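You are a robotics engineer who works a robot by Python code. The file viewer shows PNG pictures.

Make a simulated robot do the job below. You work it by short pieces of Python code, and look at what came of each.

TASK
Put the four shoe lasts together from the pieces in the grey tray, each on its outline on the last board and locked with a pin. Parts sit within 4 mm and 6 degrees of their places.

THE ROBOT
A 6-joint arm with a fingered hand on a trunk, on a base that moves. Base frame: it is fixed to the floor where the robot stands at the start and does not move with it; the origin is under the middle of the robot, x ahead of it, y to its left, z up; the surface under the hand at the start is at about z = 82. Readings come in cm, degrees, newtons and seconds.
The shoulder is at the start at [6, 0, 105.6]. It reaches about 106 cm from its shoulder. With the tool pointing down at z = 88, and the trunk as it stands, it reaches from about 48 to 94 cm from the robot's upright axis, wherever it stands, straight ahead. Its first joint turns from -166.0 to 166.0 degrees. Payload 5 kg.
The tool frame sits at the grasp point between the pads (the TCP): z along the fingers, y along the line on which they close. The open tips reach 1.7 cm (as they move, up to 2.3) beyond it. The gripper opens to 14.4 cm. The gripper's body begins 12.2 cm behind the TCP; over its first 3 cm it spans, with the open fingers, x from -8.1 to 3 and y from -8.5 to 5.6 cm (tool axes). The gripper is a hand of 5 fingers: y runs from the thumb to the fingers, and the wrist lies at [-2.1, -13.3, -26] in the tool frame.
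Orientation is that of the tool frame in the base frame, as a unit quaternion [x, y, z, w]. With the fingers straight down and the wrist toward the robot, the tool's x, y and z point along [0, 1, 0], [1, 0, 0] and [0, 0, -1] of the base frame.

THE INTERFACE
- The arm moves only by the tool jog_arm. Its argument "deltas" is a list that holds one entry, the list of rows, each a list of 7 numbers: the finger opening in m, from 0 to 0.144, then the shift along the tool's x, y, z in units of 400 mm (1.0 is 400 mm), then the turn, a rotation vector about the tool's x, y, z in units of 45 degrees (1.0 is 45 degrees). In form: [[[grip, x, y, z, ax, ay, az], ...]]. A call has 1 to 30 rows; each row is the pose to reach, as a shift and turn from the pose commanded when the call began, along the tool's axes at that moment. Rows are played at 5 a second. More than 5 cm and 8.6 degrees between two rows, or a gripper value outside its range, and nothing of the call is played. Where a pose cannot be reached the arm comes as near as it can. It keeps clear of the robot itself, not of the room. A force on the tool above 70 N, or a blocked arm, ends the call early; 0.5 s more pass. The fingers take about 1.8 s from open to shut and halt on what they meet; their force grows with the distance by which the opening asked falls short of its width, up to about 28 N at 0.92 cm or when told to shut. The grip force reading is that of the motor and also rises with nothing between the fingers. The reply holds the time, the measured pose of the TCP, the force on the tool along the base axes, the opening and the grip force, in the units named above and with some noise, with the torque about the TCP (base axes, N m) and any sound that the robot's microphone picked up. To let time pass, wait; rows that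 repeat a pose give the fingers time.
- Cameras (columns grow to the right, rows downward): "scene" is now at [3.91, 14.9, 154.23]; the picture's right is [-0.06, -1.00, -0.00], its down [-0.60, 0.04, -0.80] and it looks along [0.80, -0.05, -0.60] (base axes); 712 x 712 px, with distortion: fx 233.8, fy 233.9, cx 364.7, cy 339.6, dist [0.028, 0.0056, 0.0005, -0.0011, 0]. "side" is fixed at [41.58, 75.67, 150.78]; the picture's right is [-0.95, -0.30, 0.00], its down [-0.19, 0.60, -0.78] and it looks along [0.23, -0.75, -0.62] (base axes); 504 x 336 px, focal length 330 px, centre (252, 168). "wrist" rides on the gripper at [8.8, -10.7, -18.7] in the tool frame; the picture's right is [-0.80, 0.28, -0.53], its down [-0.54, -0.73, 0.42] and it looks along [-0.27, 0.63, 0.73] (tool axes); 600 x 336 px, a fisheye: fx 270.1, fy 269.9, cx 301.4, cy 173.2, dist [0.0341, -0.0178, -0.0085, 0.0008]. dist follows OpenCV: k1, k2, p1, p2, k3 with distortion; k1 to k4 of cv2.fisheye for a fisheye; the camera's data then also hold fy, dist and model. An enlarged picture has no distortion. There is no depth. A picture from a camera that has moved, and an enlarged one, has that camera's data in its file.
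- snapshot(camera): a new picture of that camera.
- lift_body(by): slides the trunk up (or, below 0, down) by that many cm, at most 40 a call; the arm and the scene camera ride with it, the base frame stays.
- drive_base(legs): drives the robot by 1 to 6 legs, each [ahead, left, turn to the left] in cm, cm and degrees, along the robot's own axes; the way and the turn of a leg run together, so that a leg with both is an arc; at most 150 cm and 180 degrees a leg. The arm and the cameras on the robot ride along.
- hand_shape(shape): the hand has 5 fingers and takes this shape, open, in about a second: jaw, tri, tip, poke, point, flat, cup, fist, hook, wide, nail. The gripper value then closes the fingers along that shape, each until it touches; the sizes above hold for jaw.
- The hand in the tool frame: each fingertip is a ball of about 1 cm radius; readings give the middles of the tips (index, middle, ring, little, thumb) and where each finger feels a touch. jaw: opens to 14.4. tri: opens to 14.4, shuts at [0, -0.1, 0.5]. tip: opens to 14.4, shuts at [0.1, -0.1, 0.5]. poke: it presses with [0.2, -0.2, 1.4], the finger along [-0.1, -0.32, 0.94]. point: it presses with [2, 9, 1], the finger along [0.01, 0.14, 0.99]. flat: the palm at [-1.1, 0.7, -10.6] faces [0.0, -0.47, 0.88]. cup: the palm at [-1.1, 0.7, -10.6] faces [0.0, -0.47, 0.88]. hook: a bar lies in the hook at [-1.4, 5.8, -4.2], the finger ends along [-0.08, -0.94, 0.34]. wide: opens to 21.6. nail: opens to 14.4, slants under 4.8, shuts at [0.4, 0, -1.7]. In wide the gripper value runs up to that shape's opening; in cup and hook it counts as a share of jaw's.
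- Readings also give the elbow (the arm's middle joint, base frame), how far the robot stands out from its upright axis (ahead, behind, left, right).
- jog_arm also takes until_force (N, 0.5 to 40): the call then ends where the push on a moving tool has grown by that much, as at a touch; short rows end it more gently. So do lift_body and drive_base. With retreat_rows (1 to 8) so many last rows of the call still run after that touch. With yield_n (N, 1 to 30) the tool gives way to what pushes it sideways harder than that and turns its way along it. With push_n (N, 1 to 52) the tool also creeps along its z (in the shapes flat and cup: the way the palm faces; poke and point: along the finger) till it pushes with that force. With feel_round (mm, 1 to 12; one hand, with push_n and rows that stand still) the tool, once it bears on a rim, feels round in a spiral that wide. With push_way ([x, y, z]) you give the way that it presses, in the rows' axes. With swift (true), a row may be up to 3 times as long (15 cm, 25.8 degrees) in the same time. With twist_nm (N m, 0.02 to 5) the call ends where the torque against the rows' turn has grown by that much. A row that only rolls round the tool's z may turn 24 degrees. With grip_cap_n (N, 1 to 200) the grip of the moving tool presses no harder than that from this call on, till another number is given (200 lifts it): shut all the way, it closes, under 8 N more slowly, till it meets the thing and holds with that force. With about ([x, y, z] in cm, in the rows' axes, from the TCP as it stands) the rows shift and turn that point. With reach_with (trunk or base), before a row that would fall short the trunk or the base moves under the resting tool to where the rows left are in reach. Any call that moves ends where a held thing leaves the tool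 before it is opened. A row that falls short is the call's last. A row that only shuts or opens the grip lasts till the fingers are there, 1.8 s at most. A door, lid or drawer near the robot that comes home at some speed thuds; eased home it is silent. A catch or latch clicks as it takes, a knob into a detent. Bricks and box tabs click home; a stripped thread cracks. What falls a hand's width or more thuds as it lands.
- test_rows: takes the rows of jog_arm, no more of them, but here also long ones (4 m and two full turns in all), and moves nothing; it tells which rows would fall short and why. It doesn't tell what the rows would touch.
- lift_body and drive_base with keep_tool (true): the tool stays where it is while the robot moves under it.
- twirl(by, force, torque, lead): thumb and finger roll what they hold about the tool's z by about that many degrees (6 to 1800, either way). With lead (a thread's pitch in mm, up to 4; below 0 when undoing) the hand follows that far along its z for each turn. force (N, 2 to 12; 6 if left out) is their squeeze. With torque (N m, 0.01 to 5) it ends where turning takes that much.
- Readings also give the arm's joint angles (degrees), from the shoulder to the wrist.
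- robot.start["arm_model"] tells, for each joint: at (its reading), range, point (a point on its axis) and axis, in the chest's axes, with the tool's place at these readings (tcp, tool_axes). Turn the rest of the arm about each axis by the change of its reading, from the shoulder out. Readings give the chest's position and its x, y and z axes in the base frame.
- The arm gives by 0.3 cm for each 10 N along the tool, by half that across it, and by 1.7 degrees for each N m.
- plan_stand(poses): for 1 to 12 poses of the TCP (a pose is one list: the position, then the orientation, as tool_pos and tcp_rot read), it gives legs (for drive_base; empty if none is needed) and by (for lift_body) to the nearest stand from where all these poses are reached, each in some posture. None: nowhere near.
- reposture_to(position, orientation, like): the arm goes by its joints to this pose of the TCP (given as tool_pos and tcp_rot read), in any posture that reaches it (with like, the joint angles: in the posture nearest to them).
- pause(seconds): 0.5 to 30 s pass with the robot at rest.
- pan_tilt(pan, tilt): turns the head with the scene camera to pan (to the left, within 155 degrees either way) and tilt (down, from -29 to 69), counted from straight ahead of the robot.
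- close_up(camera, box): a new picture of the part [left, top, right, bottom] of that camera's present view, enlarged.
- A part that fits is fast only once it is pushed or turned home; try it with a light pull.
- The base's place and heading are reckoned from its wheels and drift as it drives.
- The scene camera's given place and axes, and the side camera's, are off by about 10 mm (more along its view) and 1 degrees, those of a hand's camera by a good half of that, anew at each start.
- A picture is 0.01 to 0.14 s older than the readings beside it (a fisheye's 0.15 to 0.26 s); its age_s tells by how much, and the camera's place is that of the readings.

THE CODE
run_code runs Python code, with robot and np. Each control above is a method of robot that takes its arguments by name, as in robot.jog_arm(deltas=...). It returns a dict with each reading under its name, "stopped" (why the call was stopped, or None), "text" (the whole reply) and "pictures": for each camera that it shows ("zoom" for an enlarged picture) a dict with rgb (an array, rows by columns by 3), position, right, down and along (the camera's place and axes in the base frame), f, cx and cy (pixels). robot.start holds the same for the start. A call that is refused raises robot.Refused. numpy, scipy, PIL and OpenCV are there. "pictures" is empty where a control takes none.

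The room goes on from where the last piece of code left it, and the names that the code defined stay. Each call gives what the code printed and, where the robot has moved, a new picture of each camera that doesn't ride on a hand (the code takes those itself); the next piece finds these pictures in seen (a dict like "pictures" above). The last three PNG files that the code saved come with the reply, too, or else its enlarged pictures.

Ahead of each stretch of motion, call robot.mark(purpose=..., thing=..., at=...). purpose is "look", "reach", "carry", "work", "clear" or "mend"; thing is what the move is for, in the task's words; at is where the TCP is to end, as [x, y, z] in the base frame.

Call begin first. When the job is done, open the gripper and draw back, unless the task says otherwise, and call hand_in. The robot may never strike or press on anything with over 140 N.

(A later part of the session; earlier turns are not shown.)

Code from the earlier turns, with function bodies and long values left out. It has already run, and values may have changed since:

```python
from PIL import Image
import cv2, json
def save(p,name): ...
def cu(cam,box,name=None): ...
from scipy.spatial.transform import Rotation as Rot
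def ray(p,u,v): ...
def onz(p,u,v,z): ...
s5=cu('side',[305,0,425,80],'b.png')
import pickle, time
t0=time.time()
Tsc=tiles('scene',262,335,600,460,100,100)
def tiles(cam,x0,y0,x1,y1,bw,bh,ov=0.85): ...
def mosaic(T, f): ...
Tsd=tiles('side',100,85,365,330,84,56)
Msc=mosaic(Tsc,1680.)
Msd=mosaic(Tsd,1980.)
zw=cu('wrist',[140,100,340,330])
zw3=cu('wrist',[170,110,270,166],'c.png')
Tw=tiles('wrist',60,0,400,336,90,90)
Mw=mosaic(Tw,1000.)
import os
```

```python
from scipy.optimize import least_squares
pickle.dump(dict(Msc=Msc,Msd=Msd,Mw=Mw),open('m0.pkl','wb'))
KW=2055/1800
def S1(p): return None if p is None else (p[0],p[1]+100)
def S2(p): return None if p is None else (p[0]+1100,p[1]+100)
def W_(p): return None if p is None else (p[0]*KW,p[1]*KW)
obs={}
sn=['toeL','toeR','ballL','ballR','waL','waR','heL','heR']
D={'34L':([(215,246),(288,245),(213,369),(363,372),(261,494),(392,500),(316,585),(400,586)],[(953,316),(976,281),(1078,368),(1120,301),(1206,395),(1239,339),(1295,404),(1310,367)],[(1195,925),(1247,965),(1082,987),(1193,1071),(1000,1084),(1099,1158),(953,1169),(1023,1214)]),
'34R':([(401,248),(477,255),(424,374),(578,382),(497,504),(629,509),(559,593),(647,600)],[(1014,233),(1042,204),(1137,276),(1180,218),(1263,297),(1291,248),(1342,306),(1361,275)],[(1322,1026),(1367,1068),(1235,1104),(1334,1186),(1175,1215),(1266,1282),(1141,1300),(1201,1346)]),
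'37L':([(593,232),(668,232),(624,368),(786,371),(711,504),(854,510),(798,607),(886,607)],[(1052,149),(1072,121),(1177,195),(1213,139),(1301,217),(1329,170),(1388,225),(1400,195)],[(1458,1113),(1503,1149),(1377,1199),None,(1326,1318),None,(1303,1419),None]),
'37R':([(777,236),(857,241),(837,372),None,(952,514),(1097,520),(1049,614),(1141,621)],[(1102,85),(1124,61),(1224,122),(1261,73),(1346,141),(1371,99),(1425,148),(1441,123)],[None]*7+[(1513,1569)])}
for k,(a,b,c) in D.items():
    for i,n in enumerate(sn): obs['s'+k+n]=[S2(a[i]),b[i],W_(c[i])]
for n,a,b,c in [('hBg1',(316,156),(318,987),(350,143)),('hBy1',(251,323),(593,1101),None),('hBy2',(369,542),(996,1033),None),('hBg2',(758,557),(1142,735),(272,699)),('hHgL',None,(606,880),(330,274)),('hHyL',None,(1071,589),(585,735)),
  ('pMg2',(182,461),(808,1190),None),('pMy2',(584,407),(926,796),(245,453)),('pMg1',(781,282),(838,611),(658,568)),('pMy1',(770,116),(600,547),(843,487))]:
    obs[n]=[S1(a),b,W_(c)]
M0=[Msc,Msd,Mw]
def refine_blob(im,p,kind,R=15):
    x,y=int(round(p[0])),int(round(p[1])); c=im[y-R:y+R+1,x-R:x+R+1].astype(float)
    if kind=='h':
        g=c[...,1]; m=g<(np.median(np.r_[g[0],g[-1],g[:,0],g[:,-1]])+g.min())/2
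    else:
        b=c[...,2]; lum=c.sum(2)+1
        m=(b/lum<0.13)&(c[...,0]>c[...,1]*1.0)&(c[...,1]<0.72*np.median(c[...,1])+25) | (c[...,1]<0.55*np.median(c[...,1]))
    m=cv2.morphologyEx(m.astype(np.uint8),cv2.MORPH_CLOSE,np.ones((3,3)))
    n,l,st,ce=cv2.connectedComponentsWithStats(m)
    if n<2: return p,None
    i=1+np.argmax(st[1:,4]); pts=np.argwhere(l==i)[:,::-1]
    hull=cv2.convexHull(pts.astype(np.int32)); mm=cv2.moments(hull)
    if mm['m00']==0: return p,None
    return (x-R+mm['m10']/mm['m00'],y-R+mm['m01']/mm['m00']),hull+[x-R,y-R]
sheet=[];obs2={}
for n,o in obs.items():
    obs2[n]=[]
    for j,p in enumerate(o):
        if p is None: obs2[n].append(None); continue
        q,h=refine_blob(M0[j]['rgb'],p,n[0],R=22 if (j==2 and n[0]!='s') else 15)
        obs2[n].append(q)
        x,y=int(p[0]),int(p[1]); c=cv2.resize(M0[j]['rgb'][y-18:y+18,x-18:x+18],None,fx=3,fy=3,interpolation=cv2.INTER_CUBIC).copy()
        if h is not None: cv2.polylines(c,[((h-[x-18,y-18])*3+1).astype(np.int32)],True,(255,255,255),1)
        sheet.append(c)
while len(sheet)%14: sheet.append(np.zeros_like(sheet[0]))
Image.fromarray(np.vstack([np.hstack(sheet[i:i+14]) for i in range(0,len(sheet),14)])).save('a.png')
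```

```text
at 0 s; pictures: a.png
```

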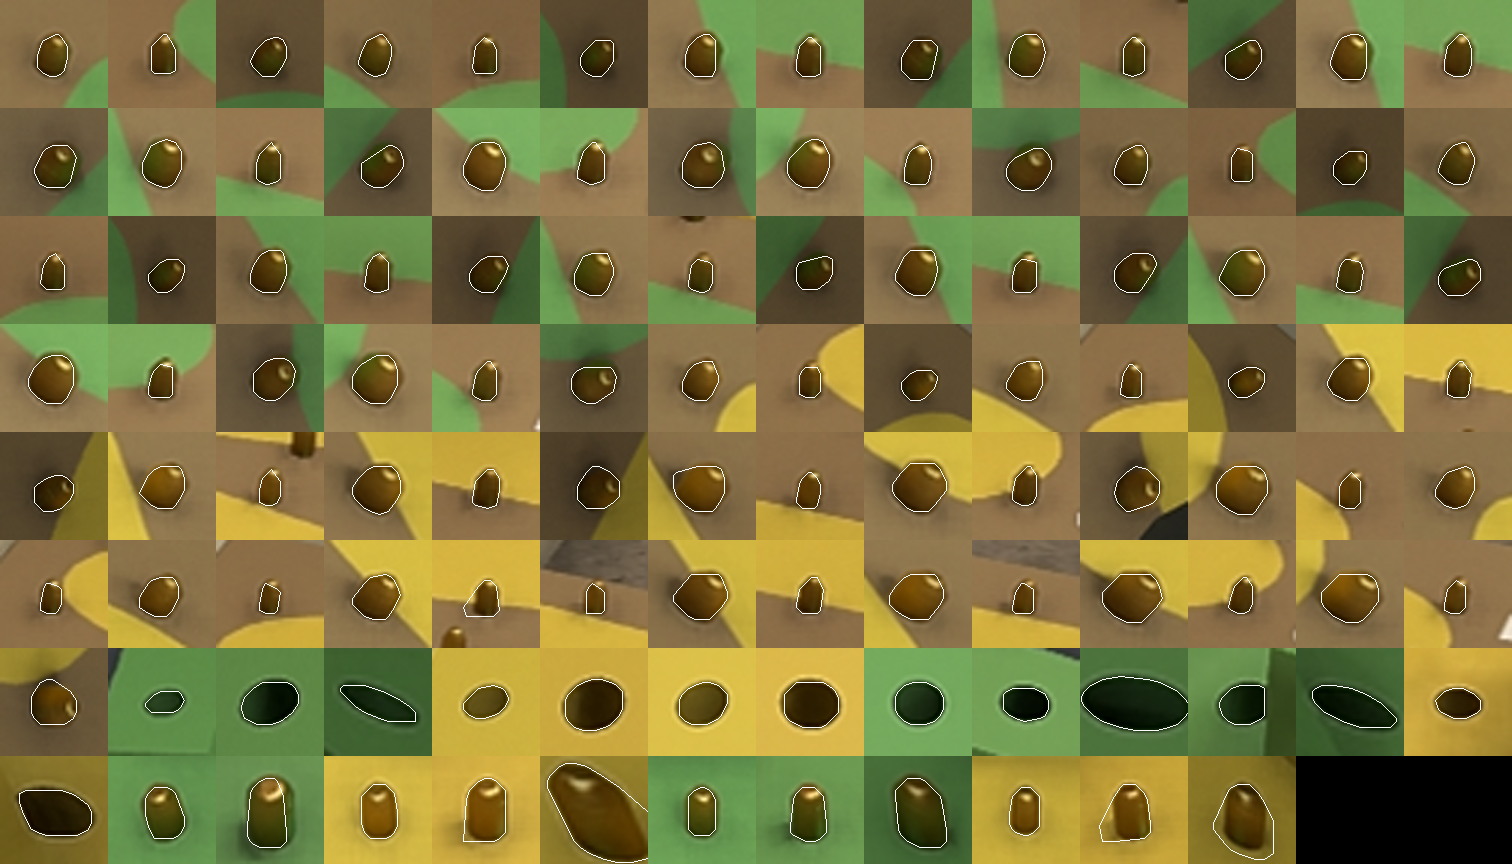

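```python
for n in ['pMy1','pMy2']: obs2[n]=obs[n]
obs2['hHgL'][1]=(606.5,880)
obs2['td1']=[S2((1112,305)),None,W_((1468,1513))]; obs2['td2']=[S2((1103,348)),None,W_((1413,1549))]
def camR(p):
    R=np.c_[p['right'],p['down'],p['along']]; U,_,Vt=np.linalg.svd(R); return U@Vt
def corr(p,c):
    R=camR(p); R2=R@Rot.from_rotvec(np.radians(c[3:])).as_matrix()
    q=dict(p); q['position']=p['position']+R@c[:3]; q['right'],q['down'],q['along']=R2.T; return q
def proj(p,X):
    d=np.asarray(X,float)-p['position']; z=d@p['along']
    return np.stack([p['cx']+p['f']*(d@p['right'])/z,p['cy']+p['f']*(d@p['down'])/z],-1)
def tri(ps,uvs):
    A=np.zeros((3,3));b=np.zeros(3)
    for p,uv in zip(ps,uvs):
        if uv is None: continue
        d=ray(p,*uv); P=np.eye(3)-np.outer(d,d); A+=P; b+=P@p['position']
    return np.linalg.solve(A,b)
st=robot.start
def TR(r): return np.array(r['tool_pos'],float),Rot.from_quat(r['tcp_rot']).as_matrix()
p0,R0=TR(st); tips0=p0+np.array(st['fingertips'])@R0.T
print(tips0.round(2))
for j,P in enumerate([Msc,s5,Mw]): print(proj(P,tips0).round(0).tolist())
names=list(obs2); X0=np.array([tri(M0,obs2[n]) for n in names])
tipobs=[(0,0,S2((695,113))),(0,1,S2((762,112))),(0,2,S2((822,95))),(0,4,S2((1033,462))),(2,0,W_((1447,988))),(2,1,W_((1503,1032))),(2,2,W_((1570,1062))),(2,4,W_((1272,1588)))]
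isS=np.array([n[0]=='s' for n in names])
def res(x):
    C=x[:18].reshape(3,6); zs=x[18]; X=x[19:].reshape(-1,3); P=[corr(M0[j],C[j]) for j in range(3)]
    r=[]
    for i,n in enumerate(names):
        for j in range(3):
            if obs2[n][j] is not None: r+=list((proj(P[j],X[i])-obs2[n][j])/0.7)
    r+=list((X[isS,2]-zs)/0.02)
    for j,i,uv in tipobs: r+=list((proj(P[j],tips0[i])-uv)/10)
    for i,uv in [(0,(72,282)),(4,(294,298))]: r+=list((proj(corr(s5,C[1]),tips0[i])-uv)/5)
    r+=list((C/np.array([[.7,.7,1.2,.7,.7,.7],[.7,.7,1.2,.7,.7,.7],[.4,.4,.6,.4,.4,.4]])).ravel())
    return np.array(r)
sol=least_squares(res,np.r_[np.zeros(18),83.5,X0.ravel()],loss='soft_l1',f_scale=2)
C=sol.x[:18].reshape(3,6); print(C.round(2),sol.x[18]); r=res(sol.x); print(np.sqrt(np.mean(r[:200]**2))*.7, np.abs(r[:230]).max()*.7, r[-38:-18].round(1))
X=sol.x[19:].reshape(-1,3); PT=dict(zip(names,X))
for n in names: print(n,PT[n].round(2))
```

```text
[[ 49.69 -29.16 109.91]
 [ 49.79 -31.7  109.79]
 [ 49.84 -33.93 110.45]
 [ 49.46 -36.16 113.04]
 [ 33.24 -30.03 110.08]]
[[1788.0, 195.0], [1848.0, 193.0], [1909.0, 177.0], [2001.0, 130.0], [2116.0, 548.0]]
[[84.0, 284.0], [87.0, 274.0], [91.0, 255.0], [105.0, 213.0], [310.0, 304.0]]
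[[1635.0, 1168.0], [1703.0, 1217.0], [1776.0, 1248.0], [1898.0, 1264.0], [1443.0, 1835.0]]
[[-0.95  0.    0.06  1.1   0.45  0.58]
 [ 0.75 -0.08 -0.1  -0.18  0.07  0.  ]
 [-0.21  0.73  0.71 -0.52 -0.26 -0.12]] 83.69649079942904
0.16524690518269072 0.5516551446489757 [ 0.3  0.3 -0.4  0.1 -0.4  0.2  0.6  0.4 -0.4  0.3  0.2  0.4  0.   0.1
  0.1 -0.8  0.1 -0.2  0.9  0.5]
s34LtoeL [ 68.42 -21.98  83.7 ]
s34LtoeR [ 68.17 -26.13  83.7 ]
s34LballL [ 59.84 -18.76  83.7 ]
s34LballR [ 59.04 -26.57  83.7 ]
s34LwaL [ 52.12 -18.38  83.7 ]
s34LwaR [ 51.32 -24.63  83.7 ]
s34LheL [ 47.1  -19.03  83.69]
s34LheR [ 46.77 -22.93  83.7 ]
s34RtoeL [ 67.37 -32.39  83.7 ]
s34RtoeR [ 66.56 -36.49  83.7 ]
s34RballL [ 58.65 -29.65  83.7 ]
s34RballR [ 57.45 -37.41  83.69]
s34RwaL [ 50.69 -29.57  83.7 ]
s34RwaR [ 49.9  -35.83  83.7 ]
s34RheL [ 45.86 -30.07  83.7 ]
s34RheR [ 45.19 -33.92  83.7 ]
s37LtoeL [ 67.73 -43.93  83.7 ]
s37LtoeR [ 67.41 -48.24  83.7 ]
s37LballL [ 58.22 -40.35  83.7 ]
s37LballR [ 57.34 -48.71  83.7 ]
s37LwaL [ 49.87 -39.92  83.7 ]
s37LwaR [ 49.01 -46.6   83.7 ]
s37LheL [ 44.33 -40.69  83.7 ]
s37LheR [ 43.97 -44.67  83.7 ]
s37RtoeL [ 66.62 -54.22  83.7 ]
s37RtoeR [ 65.86 -58.48  83.7 ]
s37RballL [ 57.05 -51.26  83.69]
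s37RballR [ 55.74 -59.55  83.7 ]
s37RwaL [ 48.43 -51.18  83.7 ]
s37RwaR [ 47.56 -57.87  83.69]
s37RheL [ 43.06 -51.82  83.7 ]
s37RheR [ 42.41 -55.76  83.69]
hBg1 [78.38 35.05 85.63]
hBy1 [65.48 36.86 85.96]
hBy2 [51.68 29.35 85.98]
hBg2 [49.68 11.47 85.71]
hHgL [69.17 27.17 86.5 ]
hHyL [54.91  3.94 86.9 ]
pMg2 [56.24 38.52 86.81]
pMy2 [57.6  19.34 87.27]
pMg1 [65.24  8.89 86.87]
pMy1 [77.9   8.27 87.31]
td1 [ 34.21 -29.84 116.35]
td2 [ 33.75 -29.91 114.99]
at 0 s; pictures: none, as the robot has not moved
```

```python
CAM=[corr(M0[j],C[j]) for j in range(3)]
from PIL import ImageDraw
def crop(p,X,rad=6.5,size=620,gain=1.0):
    # virtual pinhole view aimed at X, z up
    X=np.asarray(X,float); a=X-p['position']; d=np.linalg.norm(a); a/=d
    r=np.cross(a,[0,0,1.]); r/=np.linalg.norm(r); dn=np.cross(a,r)
    q=dict(position=p['position'],right=r,down=dn,along=a,f=size/2*d/rad,cx=size/2,cy=size/2)
    K1=np.array([[p['f'],0,p['cx']],[0,p['f'],p['cy']],[0,0,1]]); K2=np.array([[q['f'],0,q['cx']],[0,q['f'],q['cy']],[0,0,1]])
    H=K2@np.array([r,dn,a])@np.c_[p['right'],p['down'],p['along']]@np.linalg.inv(K1)
    q['rgb']=np.clip(cv2.warpPerspective(p['rgb'],H,(size,size),flags=cv2.INTER_CUBIC).astype(float)*gain,0,255).astype(np.uint8)
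    return q
def show(ps,name,cols=3):
    ims=[p['rgb'] if isinstance(p,dict) else p for p in ps]
    while len(ims)%cols: ims.append(np.zeros_like(ims[0]))
    Image.fromarray(np.vstack([np.hstack(ims[i:i+cols]) for i in range(0,len(ims),cols)])).save(name)
def c3(X,rad=6.5,size=600): return [crop(CAM[j],X,rad,size,1.5 if j==2 else 1) for j in range(3)]
cH=c3([53.5,3.9,86]); cM=c3([57,19.3,85],7); cT=c3([49,-8,84],5.5); cB=c3([52.3,11.2,84],6)
show(cH,'a.png'); show(cM,'b.png'); show(cT+cB,'c.png')
```

```text
at 0 s; pictures: a.png, b.png, c.png
```

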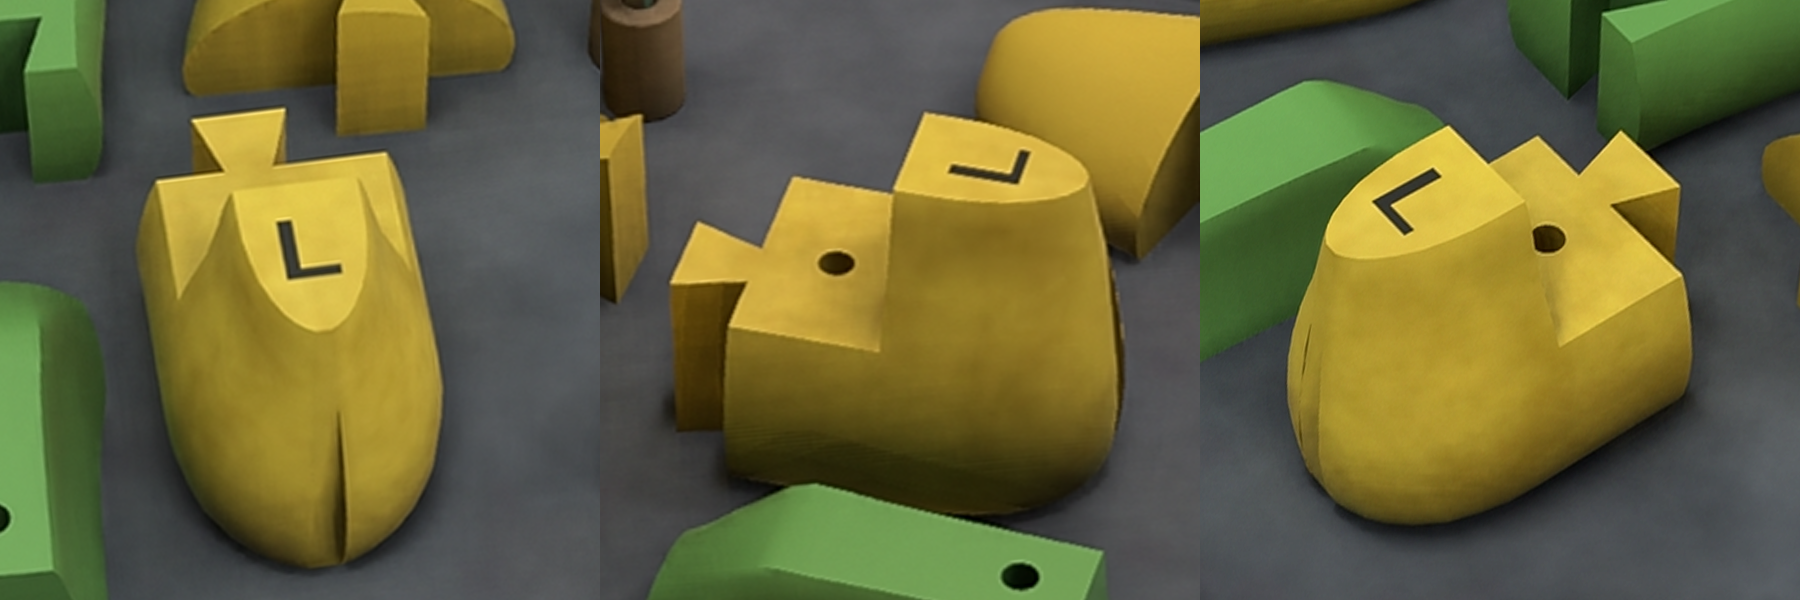

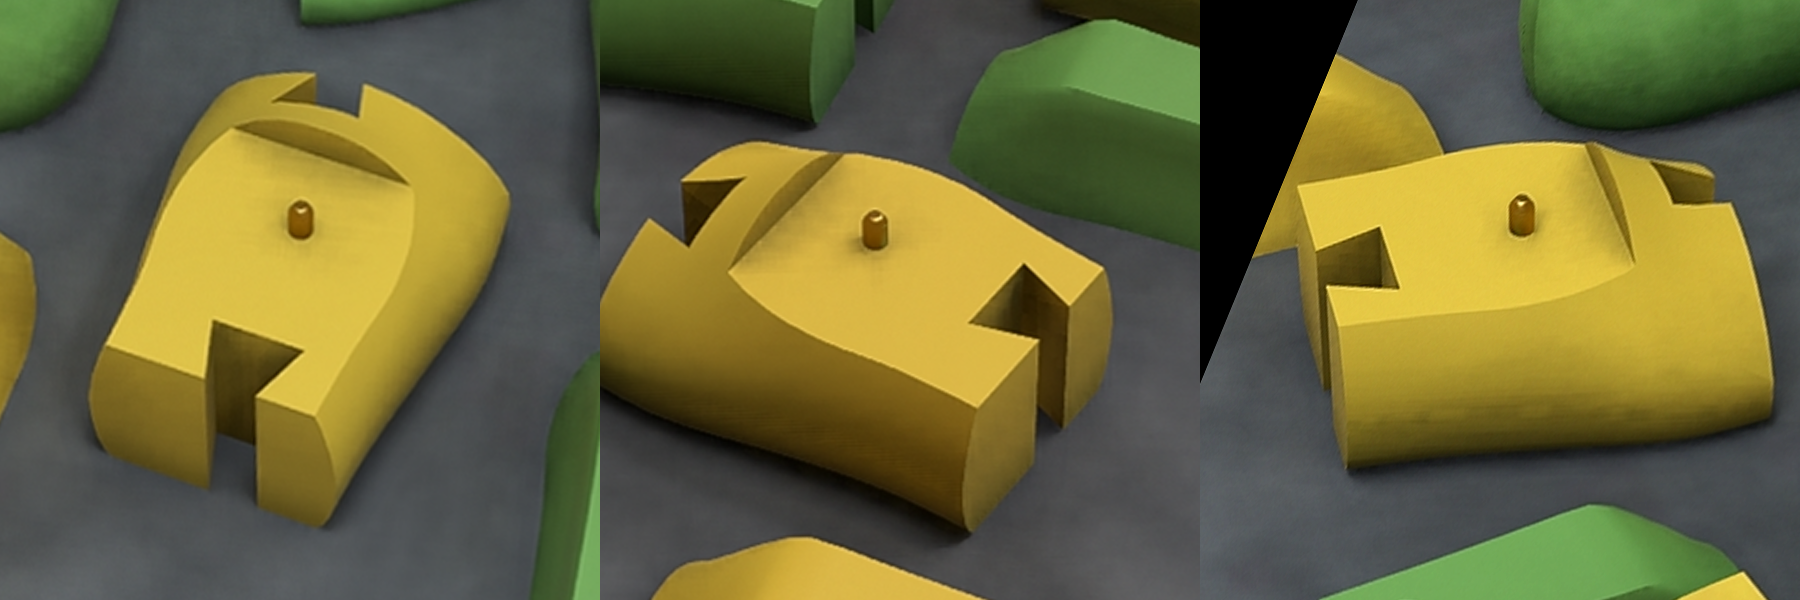

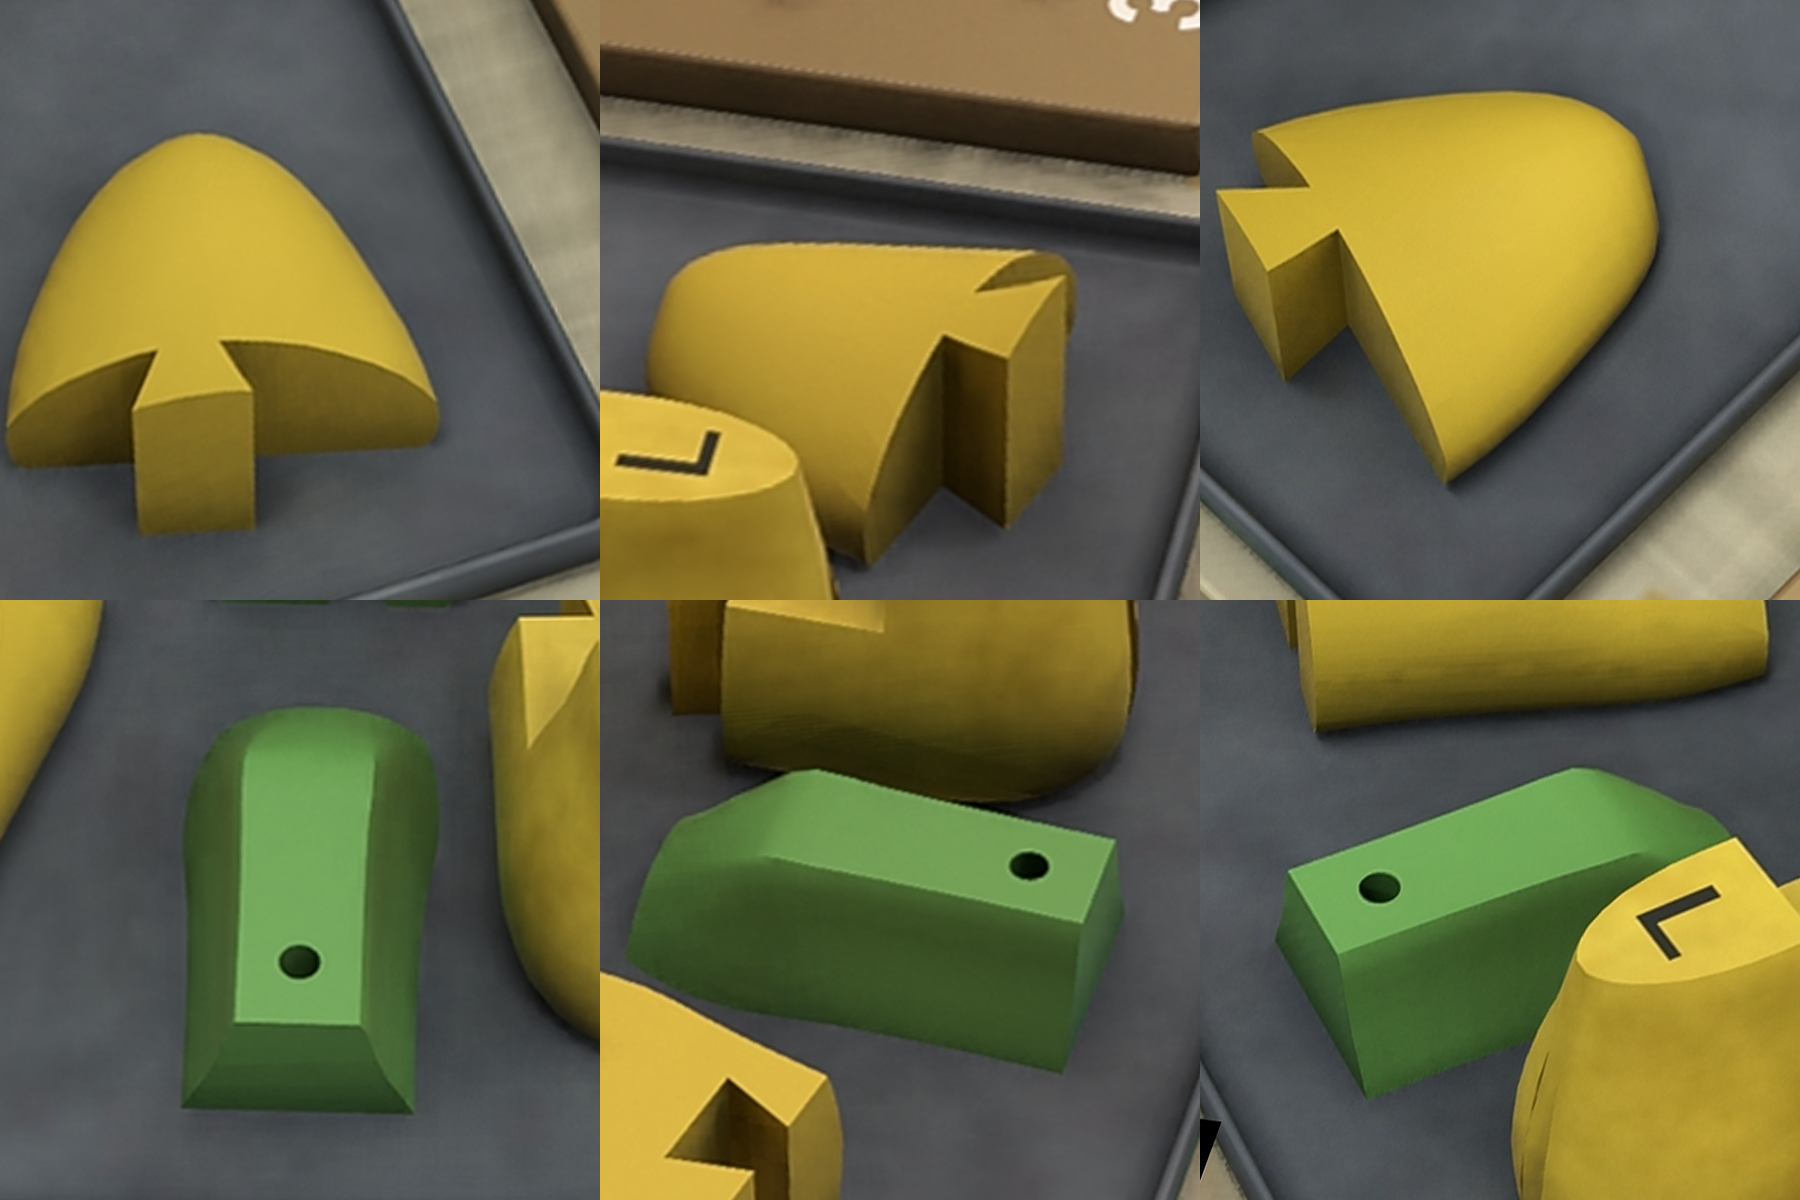

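```python
def tri3(cs,pts,dy=0):
    out={}
    for n,o in pts.items():
        uv=[None if p is None else (p[0]-600*j,p[1]-dy) for j,p in enumerate(o)]
        X=tri(cs,uv); e=max(np.linalg.norm(proj(cs[j],X)-uv[j]) for j in range(len(uv)) if uv[j] is not None)
        out[n]=X; out[n+'_e']=e
    return out
def loc(o,org,a,b,perp=True):
    d=o[a]-o[b]; ang=np.arctan2(d[1],d[0])-(np.pi/2 if perp else 0)
    R=Rot.from_euler('z',ang).as_matrix(); print('origin',org.round(2),'yaw',np.degrees(ang).round(2))
    for n in o:
        if not n.endswith('_e'): print('  ',n,(R.T@(o[n]-org*[1,1,0])).round(2),round(o.get(n+'_e',0),1))
oH=tri3(cH,dict(tfl=[(192,119),(671,283),(1620,131)],tfr=[(285,108),(696,222),(1680,186)],nl=[(222,171),(744,282),(1579,174)],nr=[(274,165),(763,248),(1613,205)],sfl=[(158,180),(730,326),(1538,137)],sfr=[(388,153),(794,177),(1683,277)],srl=[(178,298),(880,351),None],srr=[(412,270),None,(1560,347)],cfl=[(232,192),(895,190),(1449,126)],cfr=[(359,177),(925,113),(1524,203)],cr=[(320,332),(1088,180),(1327,240)],hole=[None,(836,263),(1548,238)]))
loc(oH,oH['hole'],'sfl','sfr')
oM=tri3(cM,dict(rtl=[(107,345),(977,408),(1298,185)],rtr=[(317,416),(1103,267),(1339,326)],ml=[(206,378),(1038,339),(1316,251)],mr=[(258,396),(1070,306),(1327,286)],dl=[(214,320),(970,323),(1381,227)],dr=[(305,350),(1024,263),(1399,289)],mbl=[(210,490),(1036,462),None],mbr=[(257,507),(1063,430),None],rbl=[(105,452),(968,533),None],rbr=[(322,527),None,(1348,469)],fml=[(316,73),(649,218),None],fmr=[(364,83),(682,180),(1731,203)],fdl=[(271,102),(689,247),(1652,160)],fdr=[(360,118),(745,178),(1675,204)],sl=[(231,128),(729,271),(1586,143)],sr=[(412,186),(843,153),(1634,264)],pegtop=[(300,205),(875,213),(1521,197)],fr=[(509,197),None,(1773,385)]))
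loc(oM,oM['pegtop'],'rtl','rtr')
oT=tri3(cT,dict(tl=[(133,409),(1008,359),(1216,191)],tr=[(252,391),(1064,276),(1268,271)],nl=[(157,351),(944,335),(1310,187)],nr=[(219,341),(974,293),(1338,230)],bl=[(140,535),(1005,529),None],br=[(255,527),(1062,452),(1286,381)],cl=[(15,467),(868,567),None],cr=[(432,445),None,(1449,487)]))
loc(oT,(oT['nl']+oT['nr'])/2,'cl','cr')
oB=tri3(cB,dict(tl=[(235,1021),(1083,922),(1289,871)],tr=[(361,1025),(1116,839),(1339,954)],bl=[(181,1108),(1061,1074),(1275,940)],br=[(415,1114),(1124,913),(1368,1100)],fl=[(245,760),(770,856),None],fr=[None,(815,769),(1640,853)],hole=[(300,961),(1029,865),(1379,887)]),600)
oB['fbl']=onz(cB[1],27,360,oB['bl'][2])
loc(oB,oB['hole'],'bl','br')
```

```text
origin [54.91  3.95 86.91] yaw -4.58
   tfl [ 3.24  1.53 86.91] 0.3
   tfr [ 3.28 -0.55 86.88] 1.0
   nl [ 1.72  1.08 86.88] 0.7
   nr [ 1.69 -0.09 86.9 ] 2.5
   sfl [ 1.65  2.5  86.89] 1.1
   sfr [ 1.65 -2.59 86.87] 1.1
   srl [-1.66  2.52 86.95] 0.6
   srr [-1.65 -2.55 86.94] 1.1
   cfl [-1.65  1.3  90.39] 1.6
   cfr [-1.66 -1.33 90.38] 1.5
   cr [-5.51  0.11 90.52] 3.9
   hole [ 0.    0.   86.91] 1.0
origin [57.58 19.33 87.83] yaw -19.17
   rtl [-4.71  2.75 86.86] 1.3
   rtr [-4.71 -2.36 86.89] 1.4
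   ml [-4.71  0.31 86.89] 0.5
   mr [-4.72 -0.95 86.88] 1.2
   dl [-3.14  0.79 86.88] 1.8
   dr [-3.15 -1.42 86.89] 0.9
   mbl [-4.76  0.28 82.53] 0.8
   mbr [-4.74 -0.91 82.5 ] 0.2
   rbl [-4.71  2.97 82.57] 0.8
   rbr [-4.71 -2.53 82.62] 1.2
   fml [ 5.24  1.81 86.02] 0.4
   fmr [ 5.23  0.54 86.22] 0.8
   fdl [ 3.72  2.29 86.4 ] 3.3
   fdr [3.700e+00 6.000e-02 8.683e+01] 1.1
   sl [ 2.22  2.69 86.9 ] 2.0
   sr [ 2.21 -1.85 86.9 ] 1.4
   pegtop [ 0.    0.   87.83] 0.7
   fr [ 5.22 -3.29 83.8 ] 1.2
origin [47.68 -5.06 86.13] yaw -23.41
   tl [-1.55  1.06 86.49] 1.4
   tr [-1.57 -1.02 86.87] 0.6
   nl [ 0.    0.55 86.04] 1.3
   nr [-0.   -0.55 86.22] 0.9
   bl [-1.55  1.04 82.52] 0.3
   br [-1.6  -1.08 82.71] 4.0
   cl [4.000e-02 3.220e+00 8.262e+01] 0.1
   cr [ 4.000e-02 -4.400e+00  8.248e+01] 1.2
origin [49.68 11.46 85.73] yaw -7.34
   tl [-1.41  1.18 85.71] 1.3
   tr [-1.41 -1.22 85.71] 1.7
   bl [-1.4  2.3 82.5] 0.2
   br [-1.4  -2.32 82.52] 0.5
   fl [ 4.92  1.24 85.63] 2.1
   fr [ 4.91 -1.37 85.68] 2.5
   hole [ 0.    0.   85.73] 0.5
   fbl [ 7.82  1.94 82.5 ] 0
at 0 s; pictures: none, as the robot has not moved
```

```python
def ortho(p,z,x0,x1,y0,y1,s=20):
    # image: up = +x, left = +y
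    xs=x1-(np.arange(int((x1-x0)*s))+.5)/s; ys=y1-(np.arange(int((y1-y0)*s))+.5)/s
    Xg,Yg=np.meshgrid(xs,ys,indexing='ij'); uv=proj(p,np.stack([Xg,Yg,np.full_like(Xg,z)],-1)).astype(np.float32)
    return cv2.remap(p['rgb'],uv[...,0],uv[...,1],cv2.INTER_CUBIC)
def omask(im):
    h=cv2.cvtColor(im,cv2.COLOR_RGB2HSV).astype(int)
    return ((h[...,0]>35)&(h[...,0]<75)&(h[...,1]>70)),((h[...,0]>19)&(h[...,0]<32)&(h[...,1]>140))
for z in [83.3,83.35,83.4,83.45,83.5]:
    ms=[np.logical_or(*omask(ortho(CAM[j],z,44,70,-38,-17))) for j in range(3)]
    print(z,[(ms[a]^ms[b]).sum() for a,b in [(0,1),(0,2),(1,2)]])
ob=[ortho(CAM[j],83.4,38,73,-64,-14,25) for j in range(3)]
Image.fromarray(((ob[0].astype(int)+ob[1])//2).astype(np.uint8)).save('a.png')
```

```text
83.3 [np.int64(7146), np.int64(4140), np.int64(9160)]
83.35 [np.int64(5303), np.int64(3227), np.int64(6530)]
83.4 [np.int64(3886), np.int64(2401), np.int64(4285)]
83.45 [np.int64(4355), np.int64(2198), np.int64(4721)]
83.5 [np.int64(5793), np.int64(2831), np.int64(6918)]
at 0 s; pictures: a.png
```

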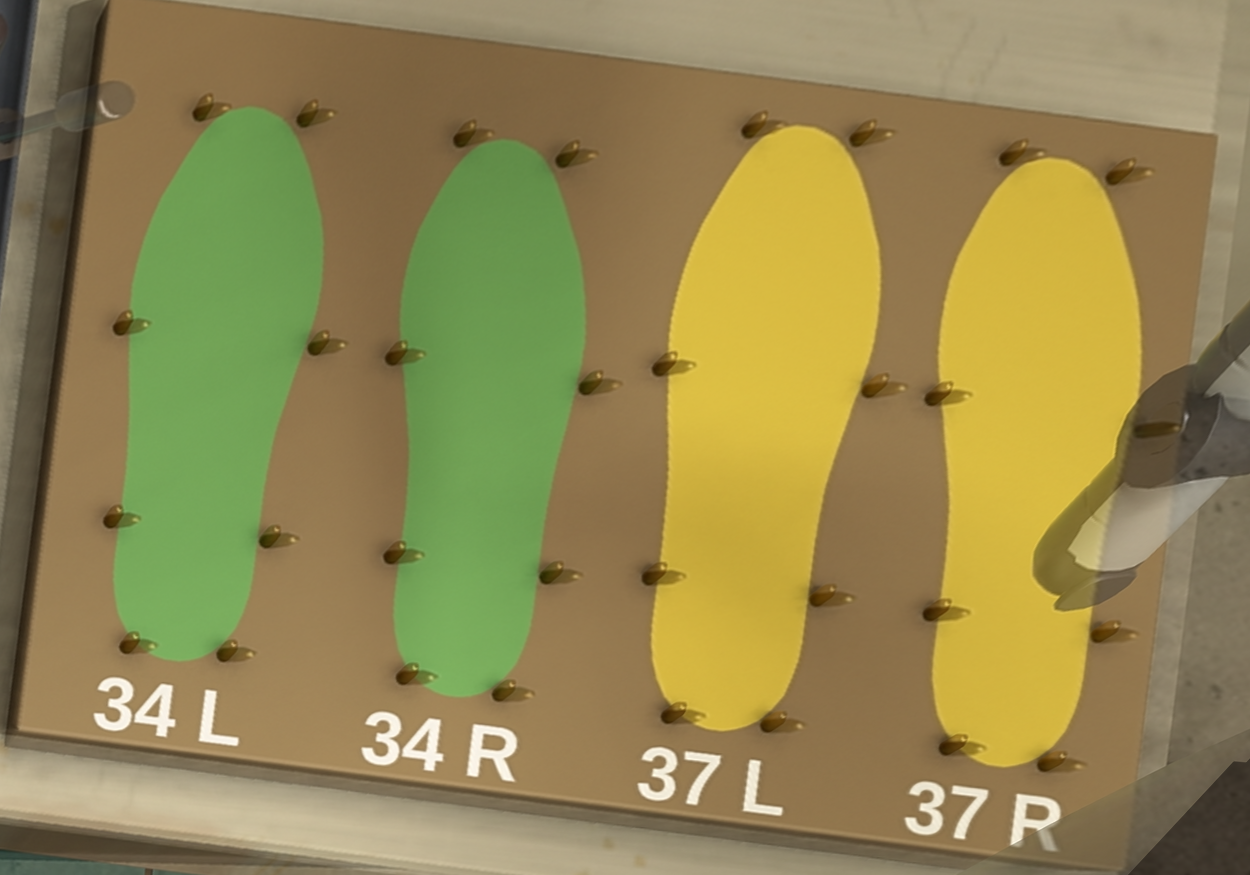

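```python
ZB=83.42; ZT=82.52
angs=[]
for s in ['34','37']:
    for a,b in [('toeL','toeR'),('ballL','ballR'),('waL','waR'),('heL','heR')]:
        for u,v in [(a,b),(b,a)]:
            d=PT['s'+s+'L'+u]-PT['s'+s+'R'+v]; angs.append(np.degrees(np.arctan2(d[1],d[0]))-90)
print(np.round(angs,2)); BY=np.mean(angs); print(BY)
def Rz(a): return Rot.from_euler('z',a,degrees=True).as_matrix()
RB=Rz(BY)
def samp(p,X):
    uv=proj(p,X).astype(np.float32); return cv2.remap(p['rgb'],uv[...,0],uv[...,1],cv2.INTER_LINEAR)
OUT={}
for k in ['34L','34R','37L','37R']:
    o=(PT['s'+k+'waL']+PT['s'+k+'waR'])/2; o[2]=ZB
    xs=np.arange(-8,21,0.02); ys=np.arange(-5.4,5.4,0.02); G=np.stack(list(np.meshgrid(xs,ys,indexing='ij'))+[np.zeros((len(xs),len(ys)))],-1)
    ms=[omask(samp(CAM[j],o+G@RB.T))[k[1]=='7'].astype(np.uint8) for j in range(2)]
    ms=[cv2.morphologyEx(m,cv2.MORPH_OPEN,np.ones((5,5))) for m in ms]
    print(k,'o',o.round(2))
    ends=[]
    for m in ms:
        r=np.where(m.sum(1)>25)[0]; ends.append((xs[r[0]],xs[r[-1]]))
    print(np.round(ends,2))
    m=ms[0] if k!='37R' else ms[1]
    x0=np.mean(ends,0)[0]-0.03; L=np.mean(ends,0)[1]+0.03-x0
    prof=[]
    for t in np.arange(0.025,1,0.025):
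        i=np.searchsorted(xs,x0+t*L); w=ys[m[i]>0]; prof.append((t,w.max(),w.min()))
    OUT[k]=dict(o=o,x0=x0,L=L,prof=np.array(prof))
    print('L',L,'studs',[(n,(RB.T@(PT['s'+k+n]-o))[:2].round(2).tolist()) for n in sn])
for i in range(39): print(round(OUT['34L']['prof'][i,0],3),*[ '%5.2f %5.2f |'%((OUT[k]['prof'][i,1]+OUT[k]['prof'][i,2])/2,OUT[k]['prof'][i,1]-OUT[k]['prof'][i,2]) for k in OUT])
```

```text
[-7.28 -7.27 -7.28 -7.27 -7.28 -7.32 -7.31 -7.26 -7.32 -7.52 -7.35 -6.59
 -7.32 -7.31 -7.26 -7.25]
-7.262214628605929
34L o [ 51.72 -21.51  83.42]
[[-5.18 17.16]
 [-5.18 17.14]]
L 22.389999999999528 studs [('toeL', [16.62, 1.64]), ('toeR', [16.9, -2.51]), ('ballL', [7.7, 3.75]), ('ballR', [7.9, -4.1]), ('waL', [0.0, 3.15]), ('waR', [-0.0, -3.15]), ('heL', [-4.9, 1.87]), ('heR', [-4.73, -2.04])]
34R o [ 50.29 -32.7   83.42]
[[-5.18 17.16]
 [-5.18 17.12]]
L 22.379999999999526 studs [('toeL', [16.9, 2.46]), ('toeR', [16.62, -1.7]), ('ballL', [7.9, 4.08]), ('ballR', [7.7, -3.77]), ('waL', [-0.0, 3.16]), ('waR', [0.0, -3.16]), ('heL', [-4.72, 2.04]), ('heR', [-4.91, -1.86])]
37L o [ 49.44 -43.26  83.42]
[[-5.74 18.8 ]
 [-5.74 18.76]]
L 24.57999999999948 studs [('toeL', [18.23, 1.65]), ('toeR', [18.45, -2.67]), ('ballL', [8.34, 4.0]), ('ballR', [8.53, -4.41]), ('waL', [0.0, 3.36]), ('waR', [-0.0, -3.36]), ('heL', [-5.39, 1.9]), ('heR', [-5.25, -2.09])]
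37R o [ 47.99 -54.52  83.42]
[[-5.74 18.8 ]
 [-5.74 18.76]]
L 24.57999999999948 studs [('toeL', [18.44, 2.66]), ('toeR', [18.22, -1.66]), ('ballL', [8.57, 4.38]), ('ballR', [8.32, -4.01]), ('waL', [0.0, 3.37]), ('waR', [-0.0, -3.37]), ('heL', [-5.24, 2.06]), ('heR', [-5.38, -1.93])]
0.025 -0.09  2.94 | -0.04  3.08 | -0.21  3.02 | -0.37  2.66 |
0.05 -0.01  4.14 | -0.02  4.12 | -0.00  4.52 |  0.01  4.74 |
0.075 -0.01  4.78 | -0.01  4.78 | -0.02  5.28 | -0.00  5.44 |
0.1 -0.01  5.14 | -0.02  5.16 | -0.02  5.68 |  0.02  5.84 |
0.125 -0.01  5.38 | -0.02  5.40 | -0.03  5.98 |  0.02  6.08 |
0.15 -0.00  5.52 | -0.02  5.52 | -0.04  6.12 |  0.01  6.26 |
0.175 -0.01  5.58 | -0.02  5.56 | -0.04  6.16 |  0.01  6.34 |
0.2 -0.01  5.58 | -0.02  5.56 | -0.04  6.16 |  0.02  6.24 |
0.225 -0.01  5.58 | -0.02  5.56 | -0.04  6.20 | -0.07  6.30 |
0.25 -0.06  5.48 | -0.11  5.38 | -0.46  7.04 | -0.01  6.30 |
0.275 -0.01  5.58 | -0.02  5.56 | -0.04  6.16 | -0.00  6.28 |
0.3 -0.01  5.58 | -0.02  5.56 | -0.03  6.18 |  0.03  6.30 |
0.325 -0.02  5.56 | -0.02  5.56 | -0.02  6.20 | -0.01  6.30 |
0.35 -0.01  5.62 | -0.02  5.60 | -0.02  6.24 | -0.00  6.36 |
0.375 -0.01  5.70 | -0.03  5.70 | -0.03  6.30 |  0.01  6.46 |
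0.4 -0.01  5.78 | -0.02  5.76 | -0.03  6.38 |  0.02  6.52 |
0.425 -0.02  5.88 | -0.02  5.88 | -0.03  6.50 |  0.01  6.66 |
0.45 -0.03  6.02 | -0.01  6.02 | -0.05  6.70 |  0.03  6.86 |
0.475 -0.06  6.24 |  0.01  6.22 | -0.06  6.88 |  0.07  7.02 |
0.5 -0.07  6.42 |  0.03  6.42 | -0.08  7.12 |  0.09  7.26 |
0.525 -0.09  6.62 |  0.04  6.60 | -0.12  7.32 |  0.11  7.50 |
0.55 -0.12  6.76 |  0.07  6.78 | -0.14  7.48 |  0.13  7.62 |
0.575 -0.15  6.98 |  0.10  6.96 | -0.20  7.72 |  0.06  9.00 |
0.6 -0.25  7.06 |  0.05  6.98 | -0.66  8.64 |  0.20  8.08 |
0.625 -0.22  7.32 |  0.18  7.32 | -0.25  8.14 |  0.26  8.32 |
0.65 -0.26  7.44 |  0.21  7.42 | -0.30  8.24 |  0.28  8.36 |
0.675 -0.30  7.44 |  0.25  7.46 | -0.34  8.24 |  0.34  8.40 |
0.7 -0.34  7.40 |  0.30  7.40 | -0.38  8.20 |  0.37  8.34 |
0.725 -0.38  7.28 |  0.33  7.30 | -0.41  8.10 |  0.40  8.24 |
0.75 -0.40  7.12 |  0.36  7.12 | -0.47  7.94 |  0.42  8.08 |
0.775 -0.43  6.94 |  0.39  6.94 | -0.49  7.78 |  0.48  7.88 |
0.8 -0.46  6.64 |  0.41  6.66 | -0.53  7.46 |  0.50  7.60 |
0.825 -0.48  6.32 |  0.43  6.34 | -0.57  7.10 |  0.52  7.20 |
0.85 -0.51  5.86 |  0.46  5.88 | -0.59  6.62 |  0.55  6.74 |
0.875 -0.52  5.40 |  0.48  5.40 | -0.60  6.12 |  0.54  6.24 |
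0.9 -0.53  4.90 |  0.48  4.92 | -0.62  5.60 |  0.56  5.72 |
0.925 -0.54  4.36 |  0.48  4.36 | -0.62  5.00 |  0.58  5.08 |
0.95 -0.54  3.68 |  0.48  3.72 | -0.62  4.24 |  0.56  4.28 |
0.975 -0.55  2.78 |  0.49  2.82 | -0.63  3.22 |  0.07  4.22 |
at 0 s; pictures: none, as the robot has not moved
```

```python
def plane_view(p,o,ex,ey,x0,x1,y0,y1,s=50,grid=True,gain=1):
    xs=x0+(np.arange(int((x1-x0)*s))+.5)/s; ys=y1-(np.arange(int((y1-y0)*s))+.5)/s
    G=o+xs[None,:,None]*ex+ys[:,None,None]*ey
    im=np.clip(samp(p,G)*float(gain),0,255).astype(np.uint8).copy()
    if grid:
        for x in range(int(np.ceil(x0)),int(x1)+1):
            for y in range(int(np.ceil(y0)),int(y1)+1):
                cv2.circle(im,(int((x-x0)*s),int((y1-y)*s)),3 if (x==0 or y==0) else 1,(255,0,0) if (x==0 or y==0) else (255,255,255),-1)
    return im
ez=np.array([0,0,1.]); fl=lambda v:np.array([v[0],v[1],ZT])
RM=Rz(-19.17); oMr=fl((oM['rtl']+oM['rtr'])/2)
RT_=Rz(-23.41); oTr=fl((oT['cl']+oT['cr'])/2)
RH=Rz(-4.58); oHf=fl((oH['sfl']+oH['sfr'])/2)
RBk=Rz(-7.34); oBk=fl((oB['bl']+oB['br'])/2)
ims=[plane_view(CAM[0],oMr,-RM[:,1],ez,-5,5,-1,6),plane_view(CAM[0],oTr,-RT_[:,1],ez,-5,5,-1,6),plane_view(CAM[0],oBk,-RBk[:,1],ez,-5,5,-1,6),
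 plane_view(CAM[0],oMr+RM[:,0]*6.92,-RM[:,1],ez,-5,5,0,7),plane_view(CAM[1],oMr,-RM[:,1],ez,-5,5,-1,6),plane_view(CAM[1],oTr,-RT_[:,1],ez,-5,5,-1,6)]
show(ims,'a.png')
ims=[plane_view(CAM[1],oHf,RH[:,0],ez,-10,2,-1,9),plane_view(CAM[2],oHf,RH[:,0],ez,-10,2,-1,9,gain=1.5),plane_view(CAM[0],oHf+ez*1.8,-RH[:,1],RH[:,0],-6,6,-9,1),
 plane_view(CAM[1],oTr,RT_[:,0],ez,-3,9,-3,7),plane_view(CAM[2],oTr,RT_[:,0],ez,-3,9,-3,7,gain=1.5),plane_view(CAM[2],oTr+ez*1.0,-RT_[:,1],RT_[:,0],-6,6,-2,8,gain=1.5)]
show(ims,'b.png')
```

```text
at 0 s; pictures: a.png, b.png
```

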